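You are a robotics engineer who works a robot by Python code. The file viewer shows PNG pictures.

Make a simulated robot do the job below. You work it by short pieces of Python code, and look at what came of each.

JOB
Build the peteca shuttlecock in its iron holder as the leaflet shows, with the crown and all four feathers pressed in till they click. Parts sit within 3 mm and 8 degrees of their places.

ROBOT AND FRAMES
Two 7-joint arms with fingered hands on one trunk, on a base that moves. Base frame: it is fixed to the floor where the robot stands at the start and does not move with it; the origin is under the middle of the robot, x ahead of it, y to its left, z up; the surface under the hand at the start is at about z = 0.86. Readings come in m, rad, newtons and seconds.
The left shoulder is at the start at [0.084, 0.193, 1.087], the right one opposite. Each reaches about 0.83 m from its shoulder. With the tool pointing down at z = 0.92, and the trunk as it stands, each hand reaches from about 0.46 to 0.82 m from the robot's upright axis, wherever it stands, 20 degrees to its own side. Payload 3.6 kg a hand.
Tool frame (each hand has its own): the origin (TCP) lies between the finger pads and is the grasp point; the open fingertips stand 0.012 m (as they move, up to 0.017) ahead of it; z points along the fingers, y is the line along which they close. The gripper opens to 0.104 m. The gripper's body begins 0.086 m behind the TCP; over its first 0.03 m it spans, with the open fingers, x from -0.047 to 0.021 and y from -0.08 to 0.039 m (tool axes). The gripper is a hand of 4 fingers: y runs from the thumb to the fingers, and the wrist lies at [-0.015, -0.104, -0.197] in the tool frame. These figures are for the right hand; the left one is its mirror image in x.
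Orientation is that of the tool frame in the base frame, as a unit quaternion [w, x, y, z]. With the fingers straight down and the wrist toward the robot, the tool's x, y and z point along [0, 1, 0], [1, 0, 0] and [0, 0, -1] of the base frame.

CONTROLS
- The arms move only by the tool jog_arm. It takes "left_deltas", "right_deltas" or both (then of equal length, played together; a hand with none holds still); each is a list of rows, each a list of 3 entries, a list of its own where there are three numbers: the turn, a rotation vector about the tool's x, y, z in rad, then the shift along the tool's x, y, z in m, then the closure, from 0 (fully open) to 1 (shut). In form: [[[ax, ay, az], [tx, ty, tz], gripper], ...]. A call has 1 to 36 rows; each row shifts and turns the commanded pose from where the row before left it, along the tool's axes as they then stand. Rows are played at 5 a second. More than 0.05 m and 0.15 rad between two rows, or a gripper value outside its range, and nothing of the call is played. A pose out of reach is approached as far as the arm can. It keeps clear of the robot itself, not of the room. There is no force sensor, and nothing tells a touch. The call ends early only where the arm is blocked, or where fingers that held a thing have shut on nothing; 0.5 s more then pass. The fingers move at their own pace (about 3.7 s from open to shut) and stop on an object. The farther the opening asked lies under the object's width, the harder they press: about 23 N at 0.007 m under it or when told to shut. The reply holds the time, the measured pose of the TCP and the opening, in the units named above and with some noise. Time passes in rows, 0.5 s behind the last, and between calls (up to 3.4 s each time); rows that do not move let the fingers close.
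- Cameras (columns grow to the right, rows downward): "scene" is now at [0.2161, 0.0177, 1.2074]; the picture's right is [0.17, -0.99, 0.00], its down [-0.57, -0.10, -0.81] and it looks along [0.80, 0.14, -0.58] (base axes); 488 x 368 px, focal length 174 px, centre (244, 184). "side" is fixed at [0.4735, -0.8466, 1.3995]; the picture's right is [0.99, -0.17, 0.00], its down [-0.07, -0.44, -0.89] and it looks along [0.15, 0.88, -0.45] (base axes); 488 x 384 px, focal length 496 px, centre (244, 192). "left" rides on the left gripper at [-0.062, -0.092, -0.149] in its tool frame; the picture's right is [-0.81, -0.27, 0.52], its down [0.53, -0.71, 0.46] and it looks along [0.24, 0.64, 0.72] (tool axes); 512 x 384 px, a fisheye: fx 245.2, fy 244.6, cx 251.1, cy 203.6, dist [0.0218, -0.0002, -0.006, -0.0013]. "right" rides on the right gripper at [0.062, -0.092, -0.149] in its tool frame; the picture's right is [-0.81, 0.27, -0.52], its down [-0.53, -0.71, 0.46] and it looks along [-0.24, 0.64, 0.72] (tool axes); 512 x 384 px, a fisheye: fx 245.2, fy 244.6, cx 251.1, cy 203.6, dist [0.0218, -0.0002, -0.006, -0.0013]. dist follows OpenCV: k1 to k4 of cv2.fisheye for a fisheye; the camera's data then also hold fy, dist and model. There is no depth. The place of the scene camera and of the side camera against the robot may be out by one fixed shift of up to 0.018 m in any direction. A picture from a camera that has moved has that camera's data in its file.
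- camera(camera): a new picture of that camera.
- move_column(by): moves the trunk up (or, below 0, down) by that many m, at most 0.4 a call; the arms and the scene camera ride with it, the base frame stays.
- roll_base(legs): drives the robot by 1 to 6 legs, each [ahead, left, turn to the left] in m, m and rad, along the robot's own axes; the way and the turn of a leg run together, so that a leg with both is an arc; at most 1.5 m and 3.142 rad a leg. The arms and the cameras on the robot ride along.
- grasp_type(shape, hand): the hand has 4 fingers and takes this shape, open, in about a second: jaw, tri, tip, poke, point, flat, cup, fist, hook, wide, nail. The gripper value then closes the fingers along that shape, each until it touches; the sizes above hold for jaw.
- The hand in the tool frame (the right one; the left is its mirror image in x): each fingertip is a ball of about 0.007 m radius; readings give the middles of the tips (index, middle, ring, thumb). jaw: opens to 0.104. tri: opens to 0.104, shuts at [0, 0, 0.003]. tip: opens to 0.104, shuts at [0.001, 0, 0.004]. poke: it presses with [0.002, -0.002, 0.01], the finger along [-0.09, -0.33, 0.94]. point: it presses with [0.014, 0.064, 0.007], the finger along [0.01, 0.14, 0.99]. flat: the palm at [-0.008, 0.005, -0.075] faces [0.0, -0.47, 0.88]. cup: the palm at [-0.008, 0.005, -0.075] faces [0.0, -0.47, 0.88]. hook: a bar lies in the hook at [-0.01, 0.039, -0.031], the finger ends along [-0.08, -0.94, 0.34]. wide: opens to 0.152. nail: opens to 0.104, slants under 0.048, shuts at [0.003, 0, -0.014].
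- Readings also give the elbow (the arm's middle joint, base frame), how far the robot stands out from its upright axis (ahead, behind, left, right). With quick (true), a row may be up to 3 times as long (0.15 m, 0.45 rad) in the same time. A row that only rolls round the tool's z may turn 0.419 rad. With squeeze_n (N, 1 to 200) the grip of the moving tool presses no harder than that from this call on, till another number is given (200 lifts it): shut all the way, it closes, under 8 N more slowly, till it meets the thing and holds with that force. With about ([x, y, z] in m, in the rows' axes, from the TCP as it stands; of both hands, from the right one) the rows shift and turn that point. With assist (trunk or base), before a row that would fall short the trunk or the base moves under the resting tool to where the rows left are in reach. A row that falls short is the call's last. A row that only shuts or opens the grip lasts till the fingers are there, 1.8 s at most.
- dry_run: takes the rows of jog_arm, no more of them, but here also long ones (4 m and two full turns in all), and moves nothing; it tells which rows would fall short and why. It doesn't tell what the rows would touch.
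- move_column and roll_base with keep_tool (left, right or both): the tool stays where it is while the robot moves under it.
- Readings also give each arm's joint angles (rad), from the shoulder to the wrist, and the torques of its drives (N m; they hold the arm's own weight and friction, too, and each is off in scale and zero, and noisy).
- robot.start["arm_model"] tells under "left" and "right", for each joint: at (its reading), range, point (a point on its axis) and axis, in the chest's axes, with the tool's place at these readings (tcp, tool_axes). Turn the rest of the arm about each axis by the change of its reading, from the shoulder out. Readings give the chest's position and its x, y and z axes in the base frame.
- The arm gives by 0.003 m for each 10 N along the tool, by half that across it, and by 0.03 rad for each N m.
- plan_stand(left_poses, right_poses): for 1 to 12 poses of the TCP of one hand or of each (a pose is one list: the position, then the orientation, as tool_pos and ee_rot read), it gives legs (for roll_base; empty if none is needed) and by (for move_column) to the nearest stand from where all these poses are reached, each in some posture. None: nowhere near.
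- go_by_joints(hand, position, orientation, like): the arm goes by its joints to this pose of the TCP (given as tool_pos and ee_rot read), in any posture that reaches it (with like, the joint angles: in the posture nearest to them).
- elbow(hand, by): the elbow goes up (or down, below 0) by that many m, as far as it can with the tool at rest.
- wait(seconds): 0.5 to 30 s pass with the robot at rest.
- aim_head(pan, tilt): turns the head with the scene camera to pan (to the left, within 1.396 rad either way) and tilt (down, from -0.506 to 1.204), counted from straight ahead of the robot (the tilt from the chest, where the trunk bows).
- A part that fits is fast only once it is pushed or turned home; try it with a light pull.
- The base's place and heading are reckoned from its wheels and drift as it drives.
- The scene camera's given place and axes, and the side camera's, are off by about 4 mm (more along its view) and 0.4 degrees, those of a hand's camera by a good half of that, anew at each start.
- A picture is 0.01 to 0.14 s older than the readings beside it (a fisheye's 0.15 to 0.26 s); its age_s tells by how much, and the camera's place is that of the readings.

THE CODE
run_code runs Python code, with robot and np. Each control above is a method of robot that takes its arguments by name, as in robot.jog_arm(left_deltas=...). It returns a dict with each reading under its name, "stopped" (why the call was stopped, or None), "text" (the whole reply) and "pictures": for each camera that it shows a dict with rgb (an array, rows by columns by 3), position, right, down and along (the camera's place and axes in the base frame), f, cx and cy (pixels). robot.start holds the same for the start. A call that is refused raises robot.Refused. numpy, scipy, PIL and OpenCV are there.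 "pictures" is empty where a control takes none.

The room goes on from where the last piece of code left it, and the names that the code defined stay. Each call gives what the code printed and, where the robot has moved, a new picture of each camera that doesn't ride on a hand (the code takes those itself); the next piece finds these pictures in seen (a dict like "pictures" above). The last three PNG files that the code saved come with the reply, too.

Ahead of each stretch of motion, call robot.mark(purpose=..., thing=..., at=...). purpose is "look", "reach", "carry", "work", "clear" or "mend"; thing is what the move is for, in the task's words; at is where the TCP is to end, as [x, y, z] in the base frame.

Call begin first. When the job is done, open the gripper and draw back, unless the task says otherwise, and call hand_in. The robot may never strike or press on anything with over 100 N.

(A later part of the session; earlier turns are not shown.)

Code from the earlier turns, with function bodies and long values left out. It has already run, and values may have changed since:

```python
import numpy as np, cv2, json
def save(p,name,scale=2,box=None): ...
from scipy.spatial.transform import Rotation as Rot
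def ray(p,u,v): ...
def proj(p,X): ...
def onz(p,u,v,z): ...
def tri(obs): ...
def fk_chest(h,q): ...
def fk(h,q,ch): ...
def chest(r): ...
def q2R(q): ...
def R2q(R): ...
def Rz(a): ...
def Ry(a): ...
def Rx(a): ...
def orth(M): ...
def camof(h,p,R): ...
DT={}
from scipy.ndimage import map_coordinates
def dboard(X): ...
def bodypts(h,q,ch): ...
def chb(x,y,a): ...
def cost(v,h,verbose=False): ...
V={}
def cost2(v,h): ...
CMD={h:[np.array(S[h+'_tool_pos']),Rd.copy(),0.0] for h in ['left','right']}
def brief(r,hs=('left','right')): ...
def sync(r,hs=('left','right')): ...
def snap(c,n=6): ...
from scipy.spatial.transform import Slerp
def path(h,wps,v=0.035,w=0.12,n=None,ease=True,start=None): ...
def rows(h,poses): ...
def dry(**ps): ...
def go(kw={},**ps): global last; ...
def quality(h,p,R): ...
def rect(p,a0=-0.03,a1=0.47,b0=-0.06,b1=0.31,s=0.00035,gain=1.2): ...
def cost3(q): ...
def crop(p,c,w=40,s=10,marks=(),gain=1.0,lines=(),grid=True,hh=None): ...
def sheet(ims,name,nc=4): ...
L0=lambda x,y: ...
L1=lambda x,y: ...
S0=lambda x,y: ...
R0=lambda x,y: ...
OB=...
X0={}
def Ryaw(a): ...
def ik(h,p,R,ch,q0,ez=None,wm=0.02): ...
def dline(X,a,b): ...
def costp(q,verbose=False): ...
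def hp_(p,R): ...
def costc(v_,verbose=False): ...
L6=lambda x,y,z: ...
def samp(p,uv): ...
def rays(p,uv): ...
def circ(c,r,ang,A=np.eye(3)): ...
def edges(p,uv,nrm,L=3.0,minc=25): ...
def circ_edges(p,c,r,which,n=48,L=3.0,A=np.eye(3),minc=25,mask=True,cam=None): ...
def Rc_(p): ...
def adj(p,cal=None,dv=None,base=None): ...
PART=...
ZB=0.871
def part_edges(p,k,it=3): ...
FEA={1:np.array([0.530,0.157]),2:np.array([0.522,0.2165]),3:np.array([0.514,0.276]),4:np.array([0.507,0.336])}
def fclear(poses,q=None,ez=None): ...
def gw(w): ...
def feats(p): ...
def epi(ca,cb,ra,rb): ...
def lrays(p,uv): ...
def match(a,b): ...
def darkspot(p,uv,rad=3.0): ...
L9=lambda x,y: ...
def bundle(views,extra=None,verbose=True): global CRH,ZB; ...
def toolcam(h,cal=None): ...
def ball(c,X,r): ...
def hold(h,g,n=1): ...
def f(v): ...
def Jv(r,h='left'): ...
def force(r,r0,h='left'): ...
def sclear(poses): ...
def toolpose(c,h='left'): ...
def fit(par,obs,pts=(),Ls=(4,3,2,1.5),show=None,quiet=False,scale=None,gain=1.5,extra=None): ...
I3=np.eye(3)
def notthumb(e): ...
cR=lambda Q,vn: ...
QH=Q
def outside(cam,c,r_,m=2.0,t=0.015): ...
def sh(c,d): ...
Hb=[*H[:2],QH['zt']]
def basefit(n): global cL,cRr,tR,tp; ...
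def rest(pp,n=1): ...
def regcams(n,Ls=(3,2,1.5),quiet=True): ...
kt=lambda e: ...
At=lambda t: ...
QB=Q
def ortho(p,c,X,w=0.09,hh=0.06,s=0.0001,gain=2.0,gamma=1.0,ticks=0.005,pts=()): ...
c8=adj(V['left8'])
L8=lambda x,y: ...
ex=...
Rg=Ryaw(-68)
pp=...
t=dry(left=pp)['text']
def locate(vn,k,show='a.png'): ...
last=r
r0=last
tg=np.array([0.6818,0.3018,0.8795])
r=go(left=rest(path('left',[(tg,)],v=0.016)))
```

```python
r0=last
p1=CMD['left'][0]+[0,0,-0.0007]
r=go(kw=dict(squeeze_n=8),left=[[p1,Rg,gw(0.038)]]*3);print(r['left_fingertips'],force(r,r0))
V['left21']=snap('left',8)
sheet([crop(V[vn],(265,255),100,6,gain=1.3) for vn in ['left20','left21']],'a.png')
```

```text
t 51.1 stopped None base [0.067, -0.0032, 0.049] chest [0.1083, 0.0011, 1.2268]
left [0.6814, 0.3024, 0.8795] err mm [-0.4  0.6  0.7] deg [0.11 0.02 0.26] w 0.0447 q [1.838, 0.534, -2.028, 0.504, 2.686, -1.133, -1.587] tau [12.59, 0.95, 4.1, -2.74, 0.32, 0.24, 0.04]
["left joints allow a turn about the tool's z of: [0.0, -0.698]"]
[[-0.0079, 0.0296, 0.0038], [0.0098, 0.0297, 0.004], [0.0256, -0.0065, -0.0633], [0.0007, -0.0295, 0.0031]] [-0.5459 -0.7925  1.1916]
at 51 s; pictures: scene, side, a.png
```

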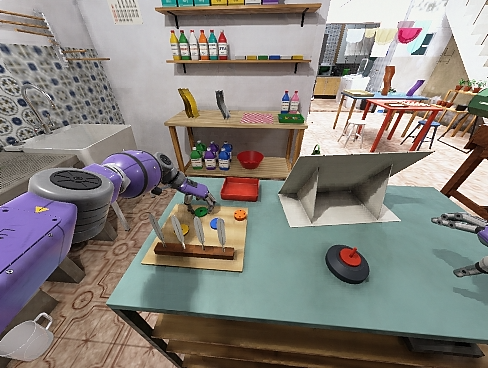

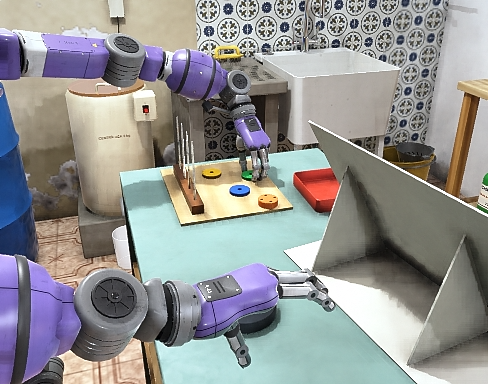

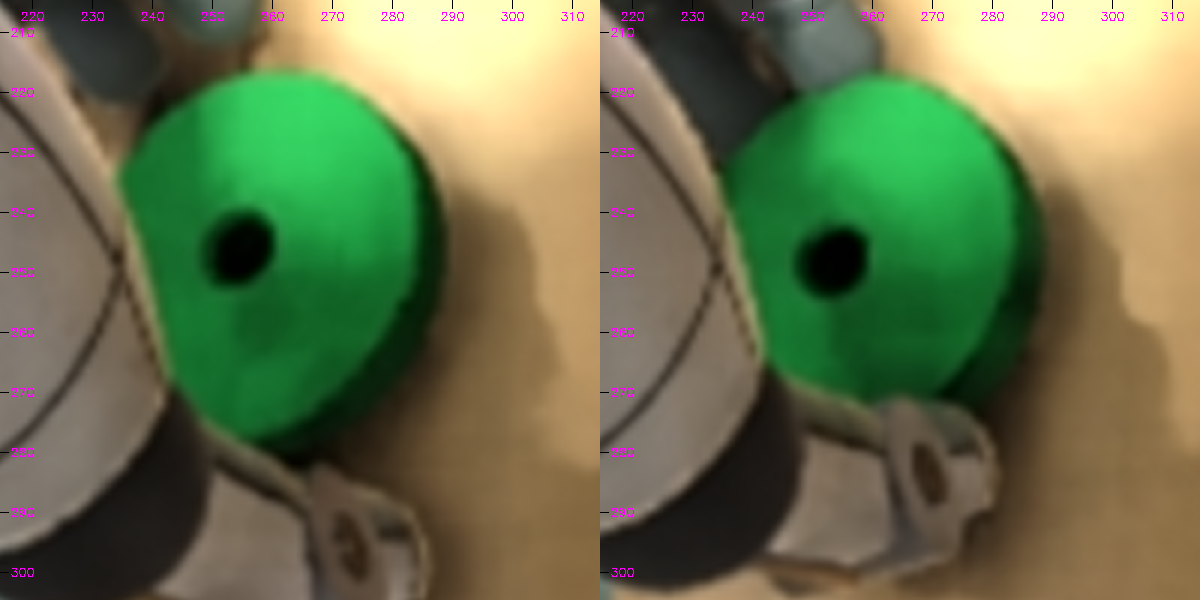

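```python
PIN=QB['B'].copy()
robot.mark(purpose='carry',thing='green disc',at=[0.58,-0.195,0.915])
p1=CMD['left'][0];g=CMD['left'][2]
pp=[[p1+[0,0,dz],Rg,g] for dz in [0.004,0.012,0.025,0.042,0.055,0.06,0.06]]
r=go(left=pp);print(r['left_fingertips'],r['left_elbow'])
for c in ['left','side']: V[c+'22']=snap(c,8)
sheet([crop(V[vn],(265,255),100,5,gain=1.3) for vn in ['left21','left22']]+[crop(V['side22'],(252,155),50,10)],'a.png')
```

```text
t 52.7 stopped None base [0.067, -0.0032, 0.049] chest [0.1085, 0.0013, 1.2268]
left [0.6822, 0.3018, 0.9382] err mm [ 0.4  0.  -0.6] deg [0.11 0.02 0.37] w 0.0447 q [1.915, 0.646, -1.813, 0.696, 2.409, -1.169, -1.401] tau [12.46, 0.58, 7.21, -2.0, 0.75, 0.07, 0.04]
["left joints allow a turn about the tool's z of: [0.175, -0.698]"]
[[-0.0079, 0.0296, 0.0038], [0.0098, 0.0297, 0.004], [0.0247, -0.005, -0.0665], [0.0007, -0.0295, 0.0031]] [0.3722, 0.3736, 1.1925]
at 53 s; pictures: scene, side, a.png
```

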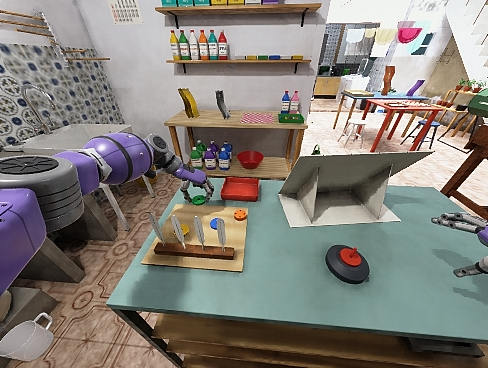

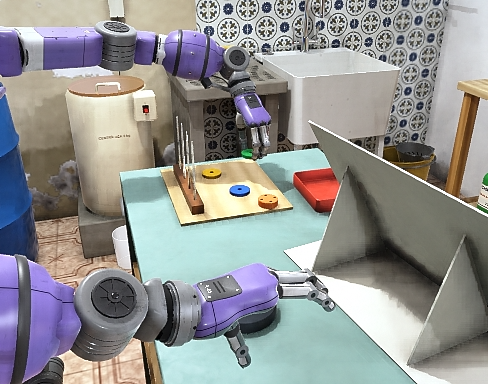

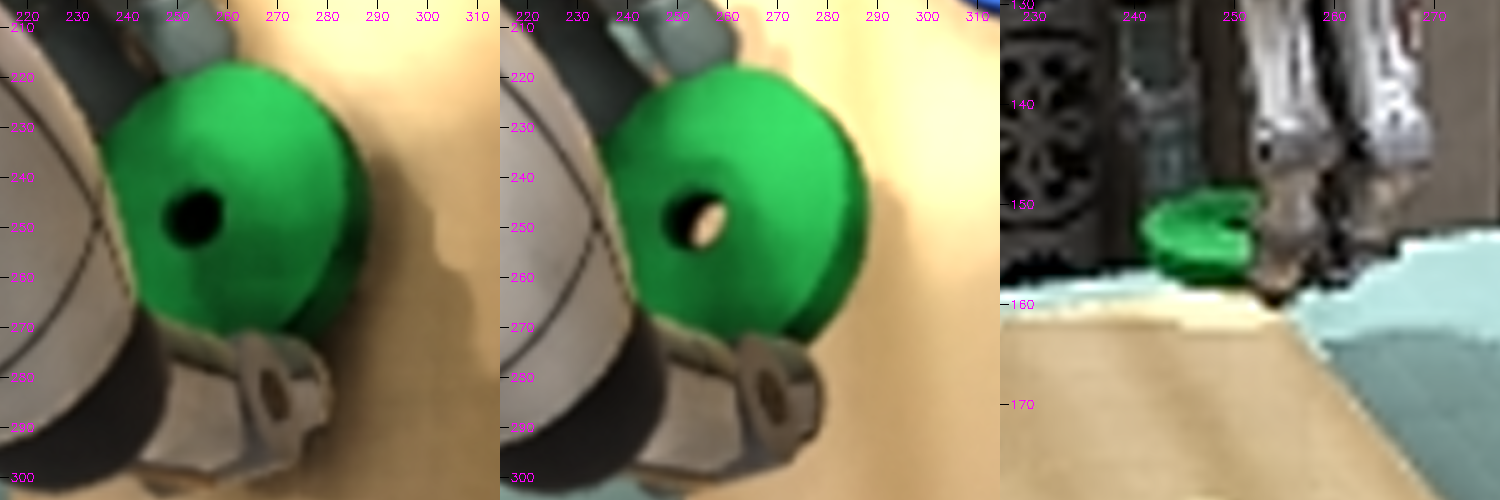

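```python
Rh=Ryaw(-43)
pp=rest(path('left',[([0.672,0.26,0.995],Ryaw(-64)),([0.645,0.13,1.015],Ryaw(-56)),([0.598,-0.05,1.015],Ryaw(-47)),([0.5805,-0.18,0.995],Rh),([0.5799,-0.1945,0.962],Rh)],v=0.036))
fclear(pp,ez=1.19);sclear(pp);t=dry(left=pp)['text'];assert 'every row' in t
r=go(left=pp);print(r['left_fingertips'],r['left_elbow'])
for c in ['left','right']: V[c+'23']=snap(c,12)
sheet([crop(V['left23'],(275,255),100,7,gain=1.6),ortho(V['right23'],adj(V['right23']),PIN+[0,0,0.035],0.09,0.09,0.00012,gain=1.8,gamma=0.8)],'a.png')
```

```text
feather clearance mm: 77(11) 90(0) 101(11) 104(10) 99(4) 86(4) 71(4) 60(4) 64(4) 82(4) 110(4) 113(10) 119(11) 119(14) 119(14) 122(14) 121(14) 121(14) 121(14)
stand clearance [264, 250, 229, 204, 174, 146, 123, 104, 82, 68, 67, 78, 91, 106, 121, 133, 138, 141, 141]
every row is in reach
left fingertips at the last pose, as now bent (base frame): [[0.596, -0.22, 0.958], [0.608, -0.208, 0.959], [0.593, -0.173, 1.028], [0.558, -0.174, 0.959]]
t 56.7 stopped None base [0.0669, -0.0032, 0.049] chest [0.1078, 0.0029, 1.2254]
left [0.5804, -0.1933, 0.9617] err mm [ 0.5  1.2 -0.3] deg [-0.01 -0.26 -0.23] w 0.0447 q [2.077, -0.091, -1.885, 1.358, 1.232, -0.791, 0.878] tau [11.12, 1.08, 9.59, -1.45, -0.53, 0.7, 0.14]
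["left joints allow a turn about the tool's z of: [1.222, -1.047]"]
[[-0.0079, 0.0296, 0.0038], [0.0098, 0.0297, 0.004], [0.0247, -0.005, -0.0665], [0.0007, -0.0295, 0.0031]] [0.4272, 0.1535, 1.2393]
at 57 s; pictures: scene, side, a.png
```

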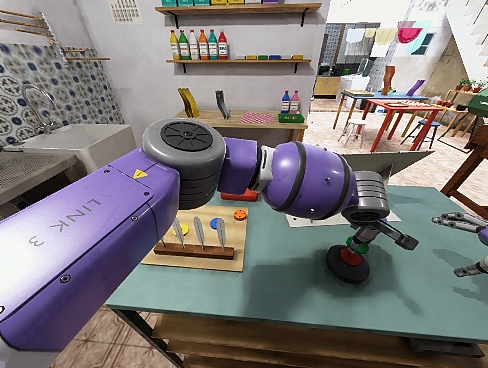

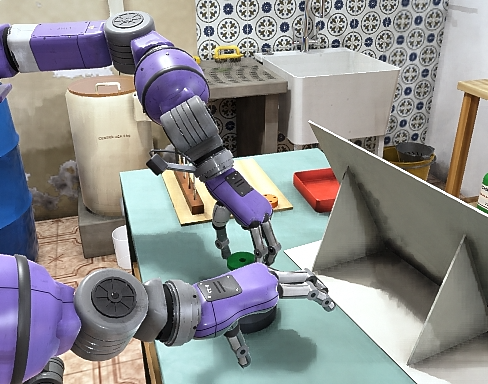

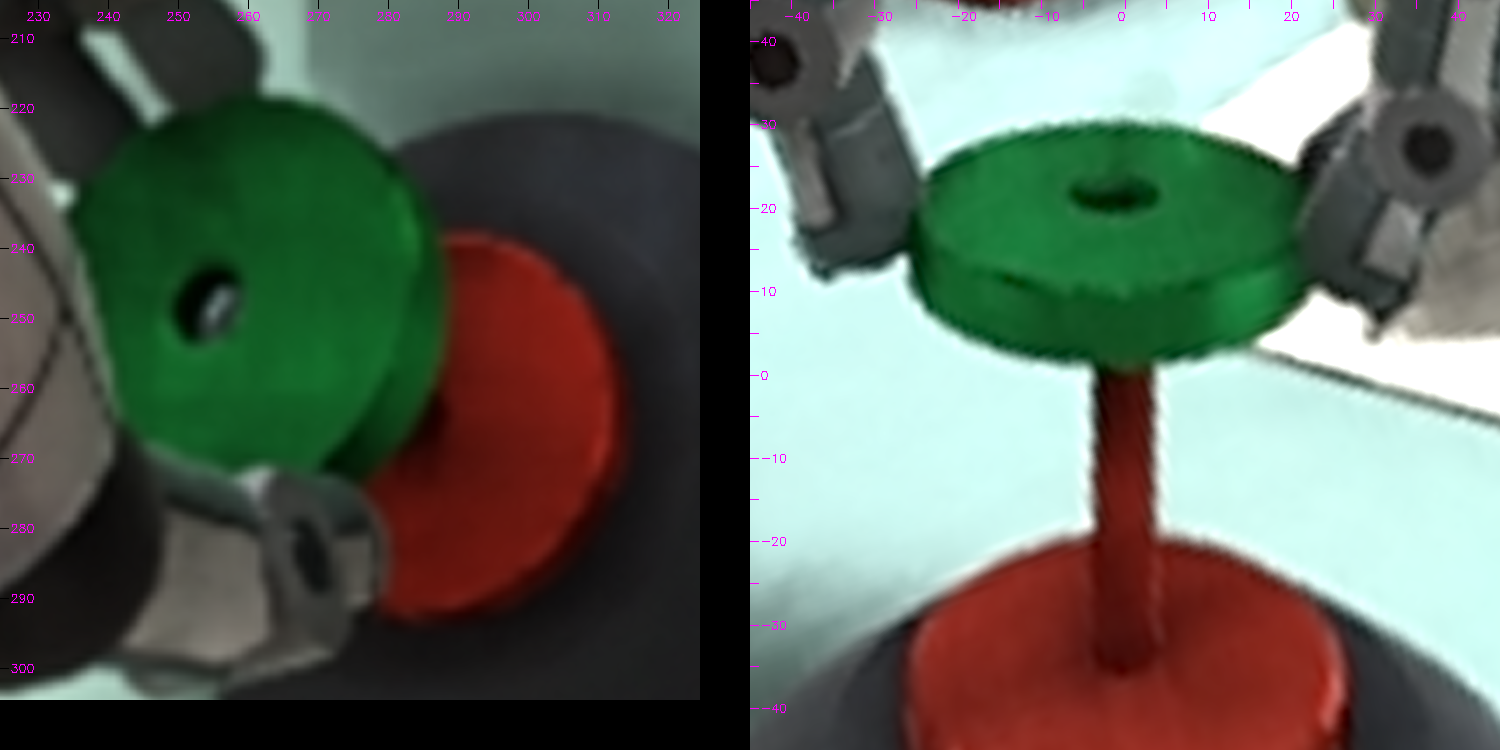

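```python
def heldfit(n,ztop,t=0.008,r_=0.025,rh=0.005,zb=0.003,show='a.png',gain=1.8,rs=0.0252):
    ln,rn='left%d'%n,'right%d'%n;cL,cRr=adj(V[ln]),adj(V[rn]);tp,tR=toolpose(cL);b0=tp+tR@[0,-0.001,zb]
    par=dict(dl=(np.zeros(3),0.001),dr=([0.0003,0.0005,0.0001],0.0005),D=(b0+[0,0,t],0.003),tilt=([0,0],0.06),r=(r_-0.0003,0.0003),t=(t,0.0004),rh=(rh,0.0005),rs=(rs,0.0003))
    bot=lambda Q:Q['D']-Q['t']*At(Q['tilt'])[:,2];ST=np.r_[PIN[:2],ztop]
    CL=lambda Q:sh(cL,Q['dl']);CR=lambda Q:sh(cRr,Q['dr'])
    fing=proj(cRr,tp+tR@[-0.005,0.027,-0.003])
    nf=lambda e:np.linalg.norm(e-fing,axis=1)>7
    obs=[(ln,lambda Q:(CL(Q),Q['D'],Q['r'],At(Q['tilt'])),'all',dict(keep=notthumb,minc=5)),
    (ln,lambda Q:(CL(Q),bot(Q),Q['r'],At(Q['tilt'])),'near',dict(keep=notthumb)),
    (ln,lambda Q:(CL(Q),Q['D'],Q['rh'],At(Q['tilt'])),'all',dict(n=20,L=2)),
    (ln,lambda Q:(CL(Q),ST,Q['rs'],I3),'all',dict(keep=lambda e:outside(cL,b0,r_,3,t)(e)&notthumb(e),L=2.5)),
    (rn,lambda Q:(CR(Q),Q['D'],Q['r'],At(Q['tilt'])),'all',dict(minc=5,keep=nf)),
    (rn,lambda Q:(CR(Q),bot(Q),Q['r'],At(Q['tilt'])),'near',dict(keep=nf)),
    (rn,lambda Q:(CR(Q),Q['D'],Q['rh'],At(Q['tilt'])),'all',dict(n=12,L=1.5)),
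    (rn,lambda Q:(CR(Q),ST,Q['rs'],I3),'all',dict(minc=5,L=2,keep=outside(cRr,b0,r_,2,t))),
    (rn,lambda Q:(CR(Q),Hb,QH['R'],I3),'near',{})]
    Q=fit(par,obs,Ls=(4,3,2,1.5,1.2),show=show,gain=gain,scale=740)
    print('bottom - pin mm',(bot(Q)-ST)*1000,'tilt deg',np.degrees(Q['tilt']),'in tool',tR.T@(bot(Q)-tp-Q['dl'])*1000);Q['bot']=bot(Q);return Q
Q=heldfit(23,PIN[2])
```

```text
dl [-0.78  1.27  0.01] +- [0.26 0.14 0.5 ]
dr [ 0.09  0.34 -0.84] +- [0.19 0.19 0.2 ]
D [ 578.64 -192.66  965.75] +- [0.18 0.13 0.15]
tilt [ 5.2  15.24] +- [3.9 3.9]
r 24.25 +- 0.11
t 8.38 +- 0.12
rh 4.48 +- 0.09
rs 26.0 +- 0.07
bottom - pin mm [-0.3785  2.0875 46.7574] tilt deg [0.2978 0.873 ] in tool [ 0.8426 -0.6548  5.5755]
at 57 s; pictures: a.png
```

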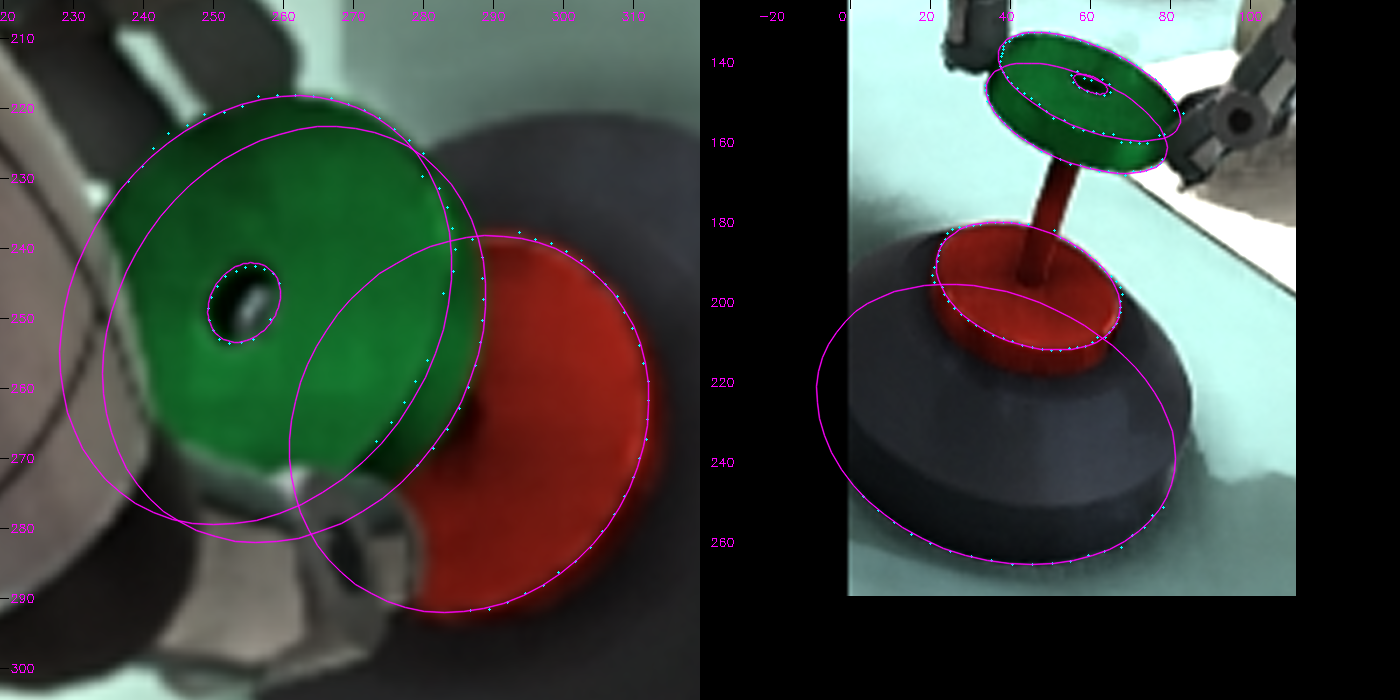

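```python
def steps(h,ds,g=None):
    p1,R,g0=CMD[h];return [[p1+np.array(d)/1000,R,g0 if g is None else g] for d in ds]
def look(n,z=0.03,w=0.09,gain=1.7):
    for c in ['left','right']: V[c+str(n)]=snap(c,10)
    sheet([crop(V['left%d'%n],(275,255),100,6,gain=gain),ortho(V['right%d'%n],adj(V['right%d'%n]),PIN+[0,0,z],w,w,w/600,gain=gain,gamma=0.8)],'b.png')
r0=last
r=go(left=steps('left',[[0.3,-1.9,-1.5],[0.3,-1.9,-4],[0.3,-1.9,-7],[0.3,-1.9,-10],[0.3,-1.9,-13],[0.3,-1.9,-16],[0.3,-1.9,-17],[0.3,-1.9,-17]]));print(r['left_fingertips'],force(r,r0))
look(24)
```

```text
t 58.4 stopped None base [0.067, -0.0032, 0.049] chest [0.1084, 0.001, 1.2262]
left [0.5805, -0.1944, 0.9455] err mm [0.3 2.  0.5] deg [ 0.    0.   -0.08] w 0.0447 q [1.894, -0.07, -1.714, 1.332, 1.068, -0.916, 0.794] tau [10.65, -0.22, 9.96, -0.11, -0.5, 0.71, 0.07]
["left joints allow a turn about the tool's z of: [1.222, -1.047]"]
[[-0.0079, 0.0296, 0.0038], [0.0098, 0.0297, 0.004], [0.0247, -0.005, -0.0665], [0.0007, -0.0295, 0.0031]] [ 1.5201 -0.0176 -0.7452]
at 58 s; pictures: scene, side, b.png
```

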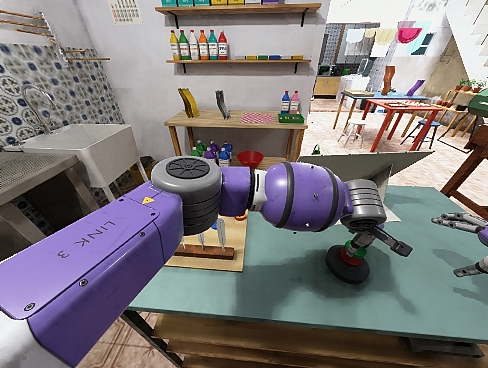

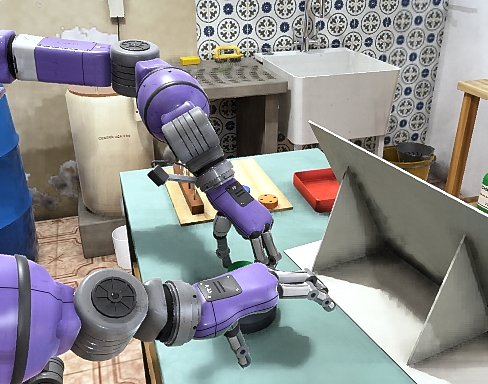

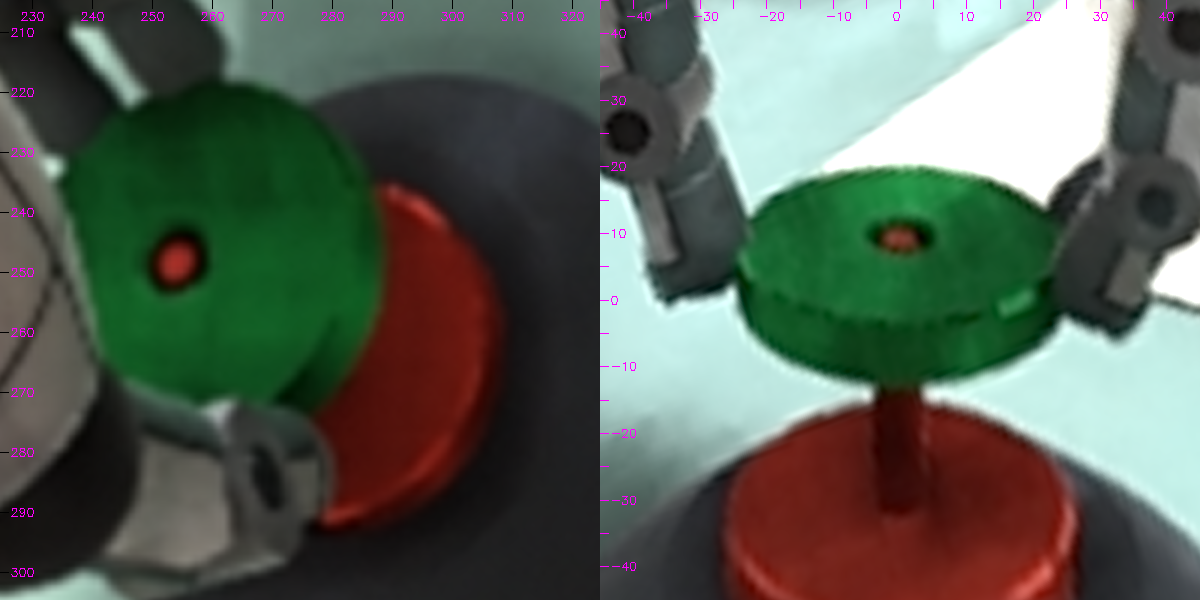

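```python
r0=last
r=go(left=steps('left',[[0,0,-4],[0,0,-11],[0,0,-18],[0,0,-24],[0,0,-28],[0,0,-30]]));print(r['left_fingertips'],force(r,r0))
assert force(r,r0)[2]<12
def release(thing,up=0.065,w=0.064):
    p1,R,_=CMD['left'];robot.mark(purpose='clear',thing=thing,at=[float(x) for x in p1+[0,0,up]])
    return go(left=hold('left',gw(w),1)+rest(path('left',[(p1+[0,0,up],None,gw(w))],v=0.025,start=[p1,R,gw(w)])))
release('green disc');look(25,z=0.02)
Ry_=Ryaw(-86)
pp=rest(path('left',[([0.60,-0.05,1.02],Ryaw(-50)),([0.635,0.14,1.03],Ryaw(-70)),([0.598,0.31,1.0],Ry_),([0.5834,0.3332,0.93],Ry_)],v=0.04))
fclear(pp,ez=1.19);sclear(pp);fclear([[np.array([0.5834,0.3332,0.879]),Ry_,0]],ez=1.15);t=dry(left=pp)['text']
```

```text
t 59.9 stopped None base [0.067, -0.0032, 0.049] chest [0.1085, 0.001, 1.2258]
left [0.5798, -0.1968, 0.9153] err mm [-0.4 -0.4  0.3] deg [ 0.05 -0.11 -0.23] w 0.0435 q [1.744, -0.07, -1.613, 1.3, 0.934, -0.963, 0.73] tau [10.77, -1.37, 9.45, 1.5, -0.51, 0.6, 0.1]
["left joints allow a turn about the tool's z of: [1.047, -1.047]"]
[[-0.0089, 0.0289, 0.0042], [0.0105, 0.0288, 0.0031], [0.0247, -0.005, -0.0665], [0.0007, -0.0295, 0.0031]] [ 1.7807 -0.6687 -1.3163]
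t 62.6 stopped None base [0.067, -0.0032, 0.049] chest [0.1085, 0.0008, 1.2258]
left [0.5816, -0.1954, 0.9796] err mm [ 1.4  1.  -0.4] deg [ 0.11  0.05 -0.23] w 0.0658 q [1.838, -0.059, -1.524, 1.353, 1.019, -1.075, 0.703] tau [11.66, 0.1, 10.32, 1.17, -0.32, 0.67, 0.0]
["left joints allow a turn about the tool's z of: [1.222, -1.047]"]
feather clearance mm: 121(14) 119(14) 119(14) 118(11) 116(10) 105(4) 78(4) 66(4) 73(4) 84(4) 86(4) 85(4) 78(8) 69(8) 63(8) 55(6) 52(6) 52(6)
stand clearance [133, 122, 107, 90, 75, 62, 65, 83, 111, 144, 184, 227, 266, 294, 313, 325, 330, 330]
feather clearance mm: 45(10)
every row is in reach
left fingertips at the last pose, as now bent (base frame): [[0.577, 0.294, 0.926], [0.595, 0.294, 0.926], [0.608, 0.342, 0.985], [0.581, 0.373, 0.927]]
at 63 s; pictures: scene, side, b.png
```

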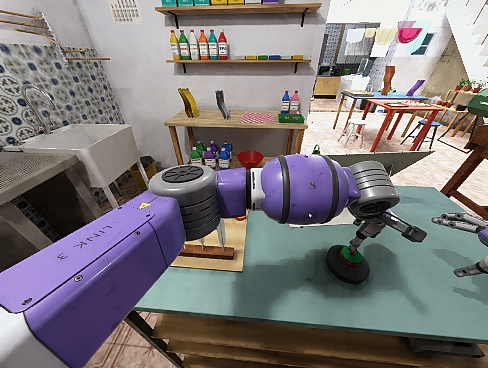

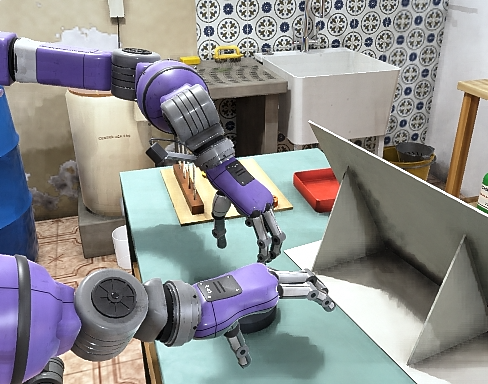

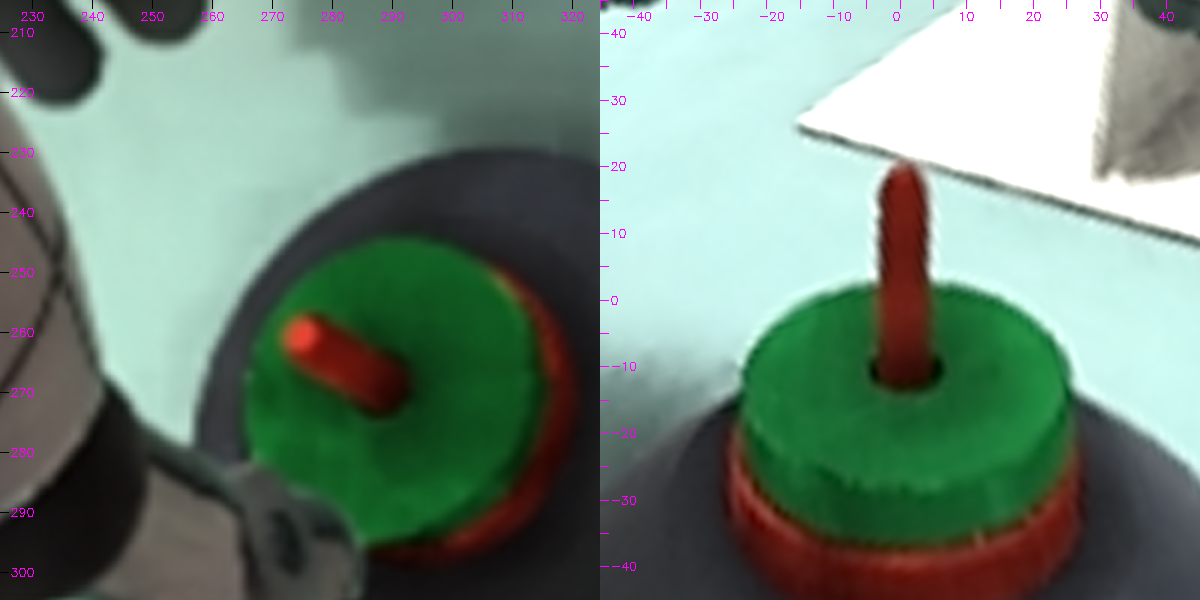

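```python
for k in ['green','yellow','blue']: PART[k][2:]=[0.0243,0.008]
robot.mark(purpose='reach',thing='yellow disc',at=[0.5834,0.3332,0.879])
r=go(left=pp);print(r['left_fingertips'],r['left_elbow'])
for c in ['left']: V[c+'26']=snap(c,8)
Q=locate('left26','yellow');print(toolpose(adj(V['left26']))[0])
fclear([[np.array([0.5834,0.3332,0.879]),Ry_,0]],ez=r['left_elbow'][2]-0.03)
save(V['left26'],'b.png',2)
```

```text
t 66.6 stopped None base [0.067, -0.0032, 0.049] chest [0.1084, 0.0009, 1.2262]
left [0.5826, 0.3321, 0.9299] err mm [-0.8 -1.1 -0.1] deg [ 0.01 -0.23  0.24] w 0.066 q [1.6, 0.937, -1.222, 1.119, 1.998, -1.415, -1.471] tau [10.19, 3.15, 9.16, 1.61, 0.67, 0.21, 0.1]
["left joints allow a turn about the tool's z of: [1.571, -4.189]"]
[[-0.0084, 0.0395, 0.0049], [0.0093, 0.0401, 0.0035], [0.025, -0.0069, -0.055], [0.0001, -0.0408, 0.0033]] [0.2991, 0.4371, 1.1509]
c [583.01 334.36] +- [0.32 0.42]
t 7.89 +- 0.92
r 24.34 +- 0.13
rh 4.39 +- 0.11
[0.5826 0.3339 0.93  ]
feather clearance mm: 40(10)
at 67 s; pictures: scene, side, a.png, b.png
```

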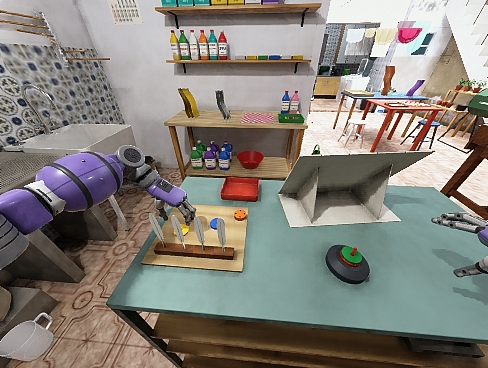

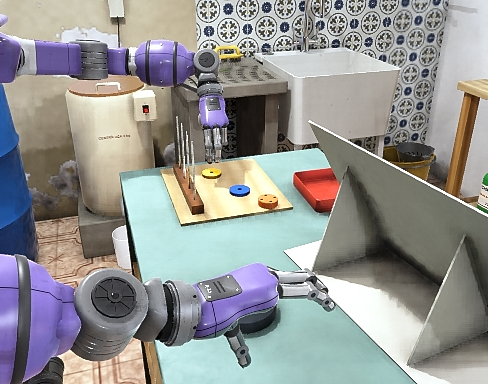

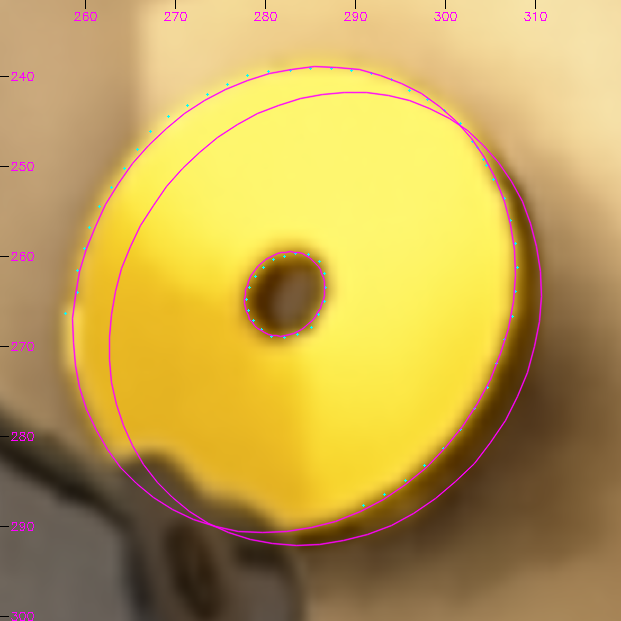

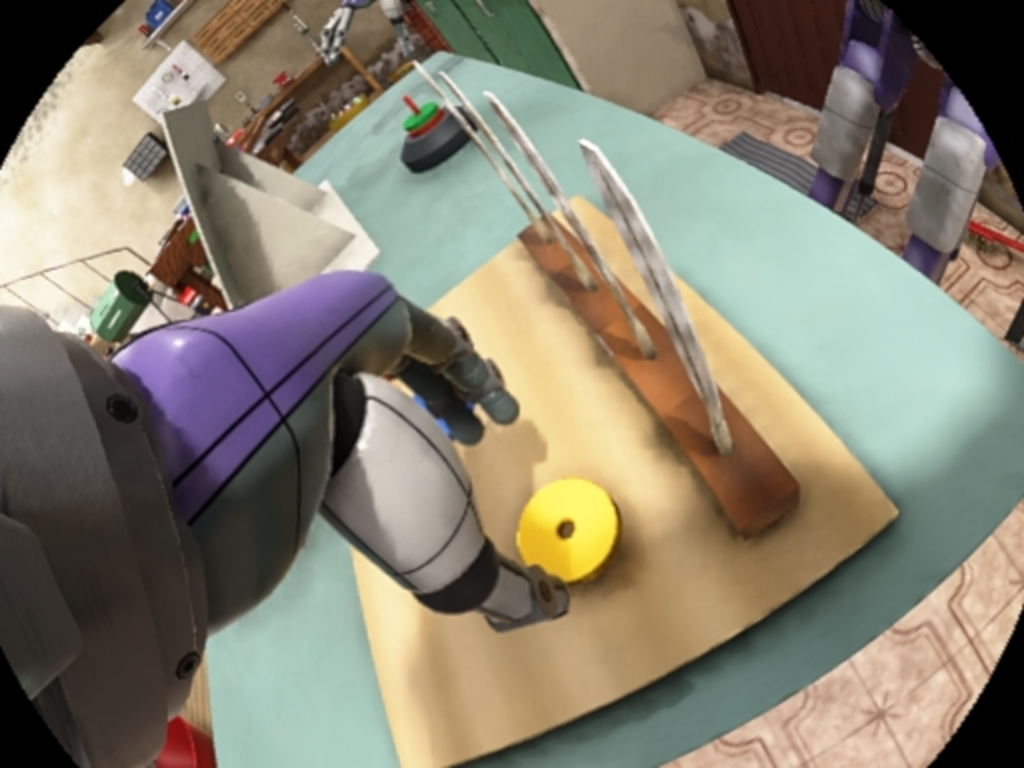

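```python
r0=last
tg=np.array([0.5838,0.3335,0.878])
r=go(left=path('left',[(tg,)],v=0.016));print(r['left_fingertips'],r['left_elbow'],force(r,r0))
assert force(r,r0)[2]<10
r=go(left=hold('left',gw(0.038),2));print(r['left_fingertips'],force(r,r0))
V['left27']=snap('left',8)
assert 0.042<r['left_grip_width']<0.05
robot.mark(purpose='carry',thing='yellow disc',at=[0.58,-0.196,0.923])
r=go(left=steps('left',[[0,0,4],[0,0,12],[0.5,0,26],[2,0,45],[4,0,62],[5,0,70],[5,0,70]]));print(r['left_fingertips'],r['left_elbow'])
for c in ['left','side']: V[c+'28']=snap(c,8)
sheet([crop(V[vn],(265,255),100,5,gain=1.0) for vn in ['left27','left28']]+[crop(V['side28'],(214,150),50,10)],'a.png')
save(V['left27'],'b.png',4,(230,0,430,280))
```

```text
t 68.0 stopped None base [0.067, -0.0032, 0.049] chest [0.1082, 0.0008, 1.2263]
left [0.5832, 0.3336, 0.8801] err mm [-0.6  0.1  2.1] deg [-0.1  -0.35  0.24] w 0.0657 q [1.513, 0.887, -1.211, 1.03, 1.984, -1.361, -1.562] tau [9.17, 2.94, 7.34, 1.17, 0.28, 0.21, 0.06]
["left joints allow a turn about the tool's z of: [0.873, -4.363]"]
[[-0.0084, 0.0395, 0.0049], [0.0093, 0.0401, 0.0035], [0.025, -0.0069, -0.055], [0.0006, -0.0409, 0.0033]] [0.3057, 0.4265, 1.1317] [ 0.1369 -0.1887  3.4901]
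t 69.3 stopped None base [0.067, -0.0032, 0.049] chest [0.1082, 0.0007, 1.2262]
left [0.5836, 0.3334, 0.8805] err mm [-0.2 -0.1  2.5] deg [-0.1  -0.35  0.24] w 0.0433 q [1.513, 0.887, -1.211, 1.03, 1.984, -1.361, -1.56] tau [8.8, 2.99, 7.1, 0.54, 0.3, -0.18, 0.0]
["left joints allow a turn about the tool's z of: [0.873, -4.363]"]
[[-0.0087, 0.0276, 0.0037], [0.0096, 0.0295, 0.0038], [0.0248, -0.0072, -0.0608], [-0.0002, -0.0308, 0.0032]] [ 1.6406 -0.5208  3.1881]
t 70.9 stopped None base [0.067, -0.0032, 0.049] chest [0.1071, 0.0013, 1.2269]
left [0.5891, 0.3337, 0.9488] err mm [0.3 0.2 0.8] deg [ 0.01 -0.34  0.24] w 0.0442 q [1.635, 0.923, -1.213, 1.096, 1.993, -1.452, -1.456] tau [10.7, 2.12, 9.21, 1.36, 0.73, -0.01, 0.05]
["left joints allow a turn about the tool's z of: [1.396, -4.189]"]
[[-0.0087, 0.0276, 0.0037], [0.0096, 0.0295, 0.0038], [0.0251, -0.0055, -0.0647], [-0.0002, -0.0298, 0.0031]] [0.3054, 0.4366, 1.1575]
at 71 s; pictures: scene, side, a.png, b.png
```

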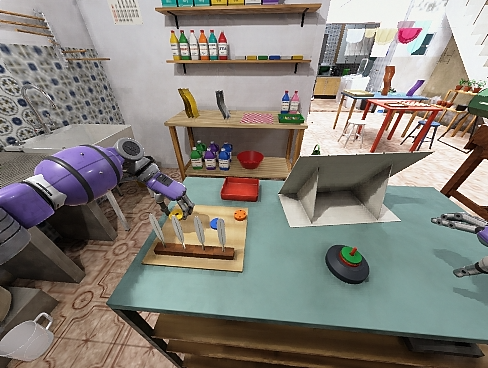

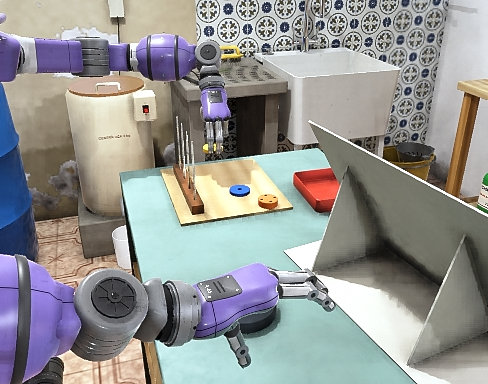

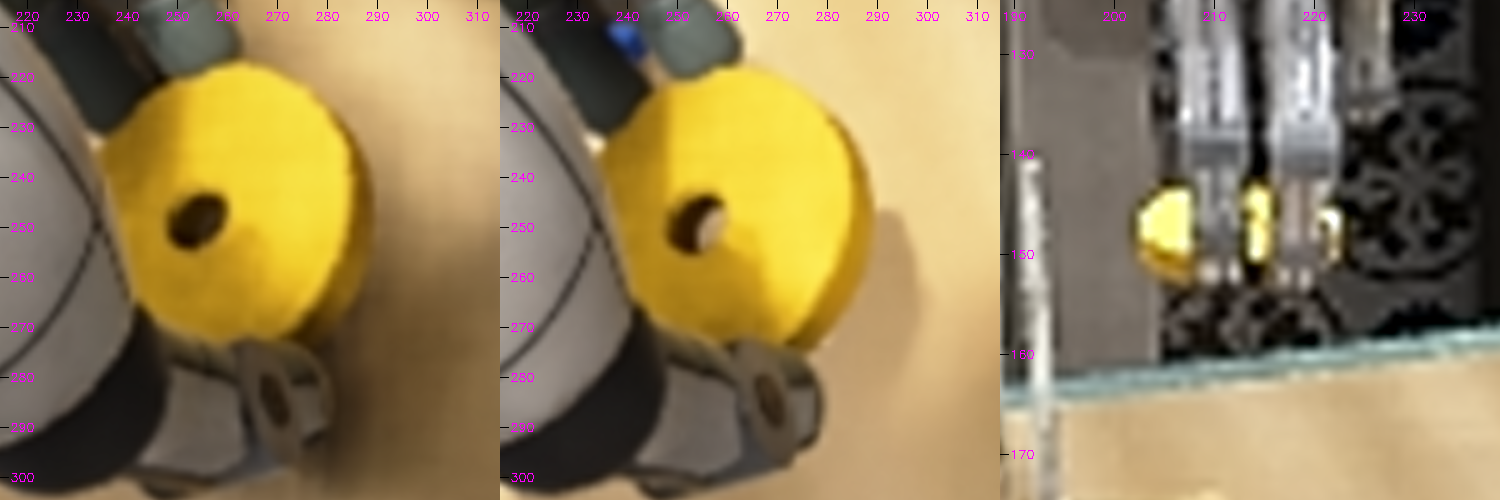

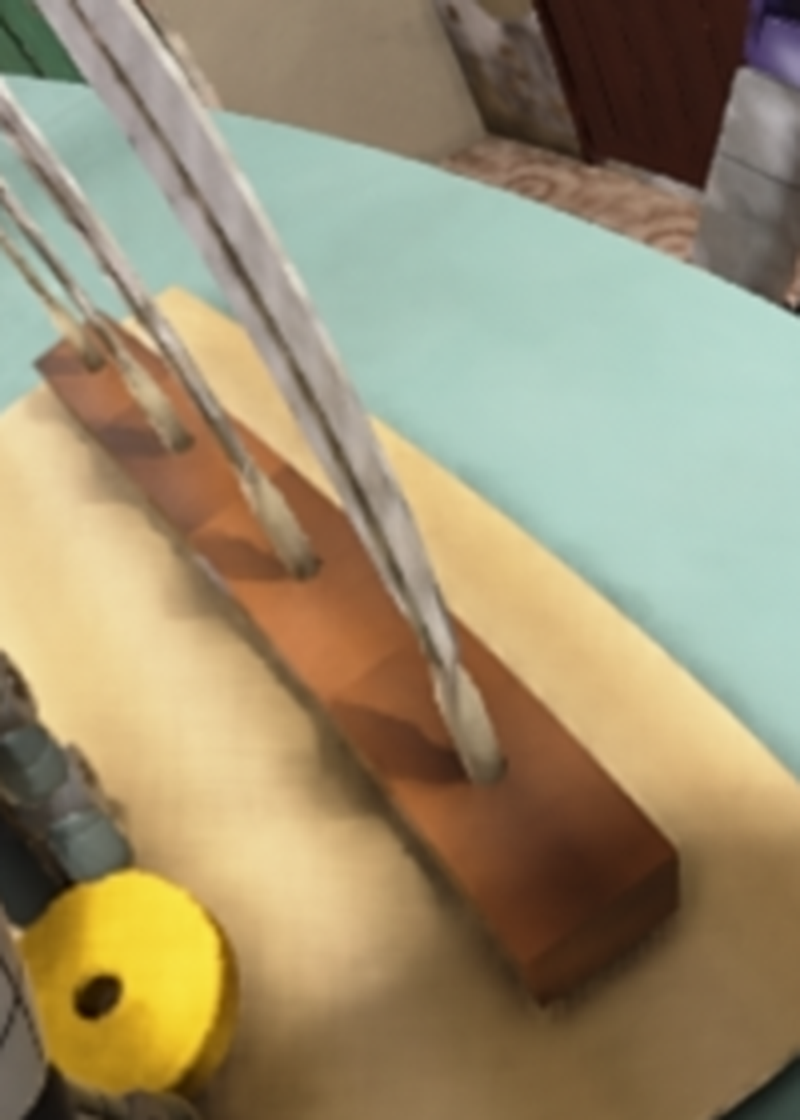

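```python
pp=rest(path('left',[([0.603,0.30,1.005],Ryaw(-84)),([0.635,0.14,1.03],Ryaw(-70)),([0.598,-0.05,1.025],Ryaw(-50)),([0.5803,-0.192,1.0],Rh),([0.5803,-0.1955,0.960],Rh)],v=0.036))
fclear(pp,ez=1.17);sclear(pp);t=dry(left=pp)['text'];assert 'every row' in t
r=go(left=pp);print(r['left_fingertips'],r['left_elbow'])
look(29)
Q=heldfit(29,PIN[2]+0.008,r_=0.0245,rh=0.0045,zb=0.0055,rs=0.0243,gain=1.3)
```

```text
feather clearance mm: 63(6) 69(8) 74(8) 81(8) 85(4) 85(4) 83(4) 75(4) 66(4) 70(4) 90(4) 111(14) 107(14) 105(14) 106(14) 109(14) 110(14) 109(14) 108(14) 108(14)
stand clearance [320, 305, 283, 255, 220, 183, 148, 118, 91, 71, 61, 66, 78, 93, 110, 124, 134, 139, 142, 142]
every row is in reach
left fingertips at the last pose, as now bent (base frame): [[0.594, -0.221, 0.956], [0.607, -0.209, 0.956], [0.593, -0.174, 1.025], [0.558, -0.175, 0.957]]
t 75.1 stopped None base [0.067, -0.0032, 0.049] chest [0.1073, 0.0012, 1.2267]
left [0.5799, -0.1954, 0.9597] err mm [-0.4  0.1 -0.3] deg [ 0.26 -0.01  0.03] w 0.0438 q [1.827, -0.063, -1.585, 1.342, 1.007, -1.023, 0.735] tau [11.59, -0.24, 10.48, 1.12, -0.55, 0.72, 0.11]
["left joints allow a turn about the tool's z of: [1.222, -1.047]"]
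[[-0.0087, 0.0276, 0.0037], [0.0096, 0.0295, 0.0038], [0.0251, -0.0055, -0.0647], [-0.0002, -0.0298, 0.0031]] [0.4247, 0.1576, 1.1733]
dl [-1.57  0.19 -2.4 ] +- [0.42 0.26 0.65]
dr [ 0.45  1.55 -0.76] +- [0.24 0.24 0.23]
D [ 577.42 -194.79  960.24] +- [0.25 0.22 0.19]
tilt [10.8 12.5] +- [4.68 4.75]
r 24.36 +- 0.12
t 8.02 +- 0.21
rh 4.56 +- 0.1
rs 24.68 +- 0.09
bottom - pin mm [-1.5628  0.0052 33.6069] tilt deg [0.6187 0.7163] in tool [ 0.5359 -1.7018  4.7313]
at 75 s; pictures: scene, side, b.png, a.png
```

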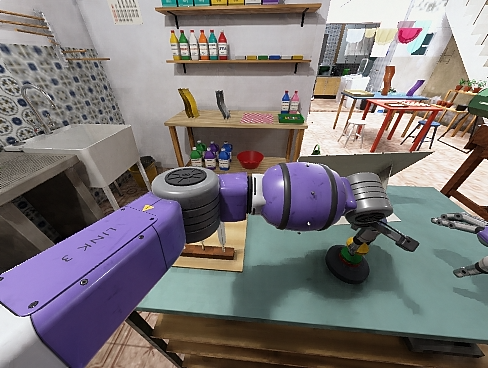

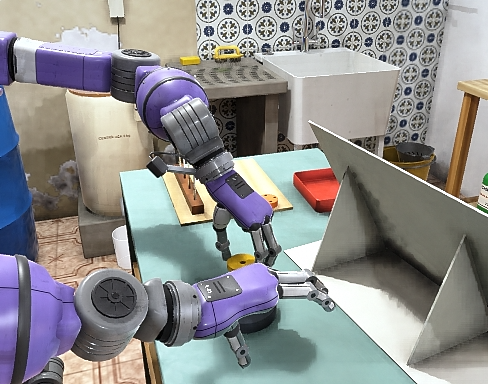

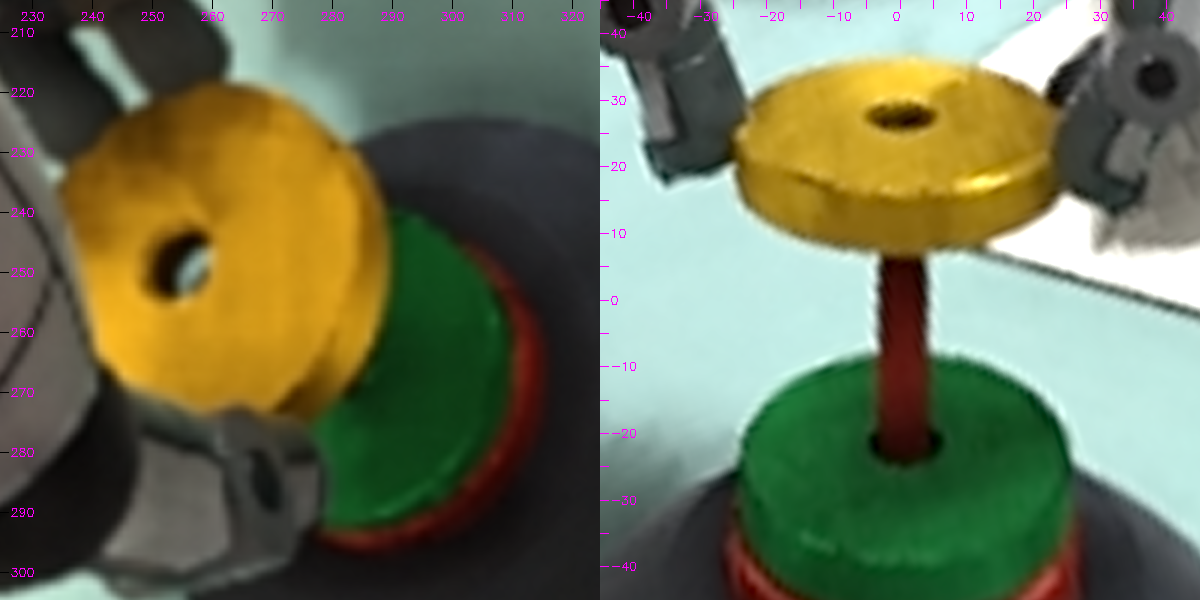

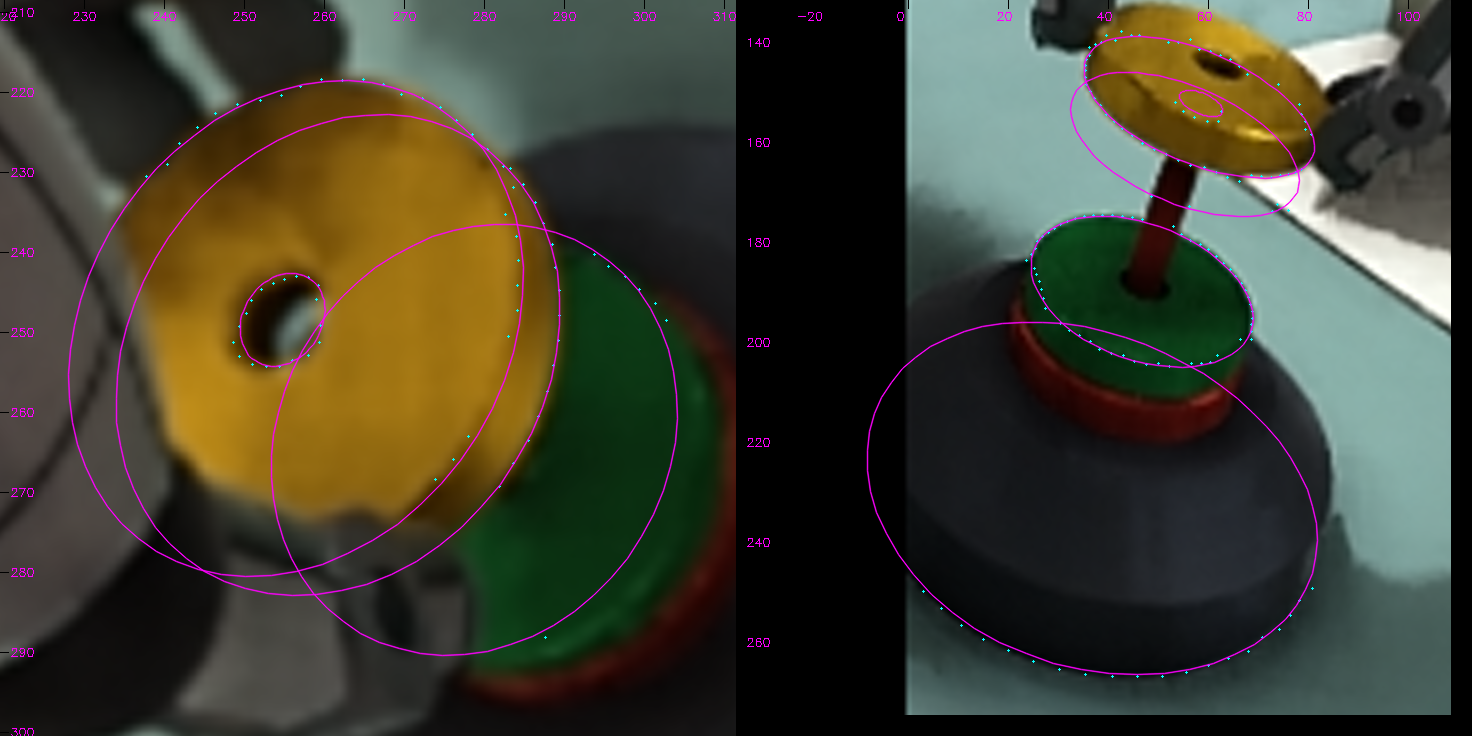

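```python
def rest(pp):
    a,b_=pp[-2],pp[-1];sl=Slerp([0,1],Rot.from_matrix([a[1],b_[1]]))
    return pp[:-1]+[[a[0]+(b_[0]-a[0])*s,sl(s).as_matrix(),b_[2]] for s in (0.85,0.98,1.0)]
def settle():
    global last
    last=robot.wait(seconds=0.5);brief(last,['left'])
settle();look(30)
Q=heldfit(30,PIN[2]+0.008,r_=0.0245,rh=0.0045,zb=0.005,rs=0.0243,gain=1.3)
```

```text
t 75.6 stopped None base [0.067, -0.0032, 0.049] chest [0.1073, 0.0013, 1.2267]
left [0.5799, -0.1952, 0.96] err mm [-0.4  0.3  0. ] deg [ 0.15 -0.06  0.03] w 0.0438 q [1.829, -0.061, -1.583, 1.344, 1.007, -1.023, 0.735] tau [11.48, -0.05, 10.19, 1.34, -0.44, 0.65, 0.15]
dl [-0.33  0.36 -0.81] +- [0.34 0.24 0.59]
dr [-0.01  1.25 -1.2 ] +- [0.24 0.23 0.22]
D [ 577.8  -194.28  963.35] +- [0.2  0.2  0.17]
tilt [-5.84 14.66] +- [3.97 4.21]
r 24.1 +- 0.12
t 8.57 +- 0.12
rh 4.46 +- 0.09
rs 24.76 +- 0.08
bottom - pin mm [-1.2109  0.3745 36.166 ] tilt deg [-0.3343  0.84  ] in tool [ 0.0545 -2.3359  3.9716]
at 76 s; pictures: scene, side, b.png, a.png
```

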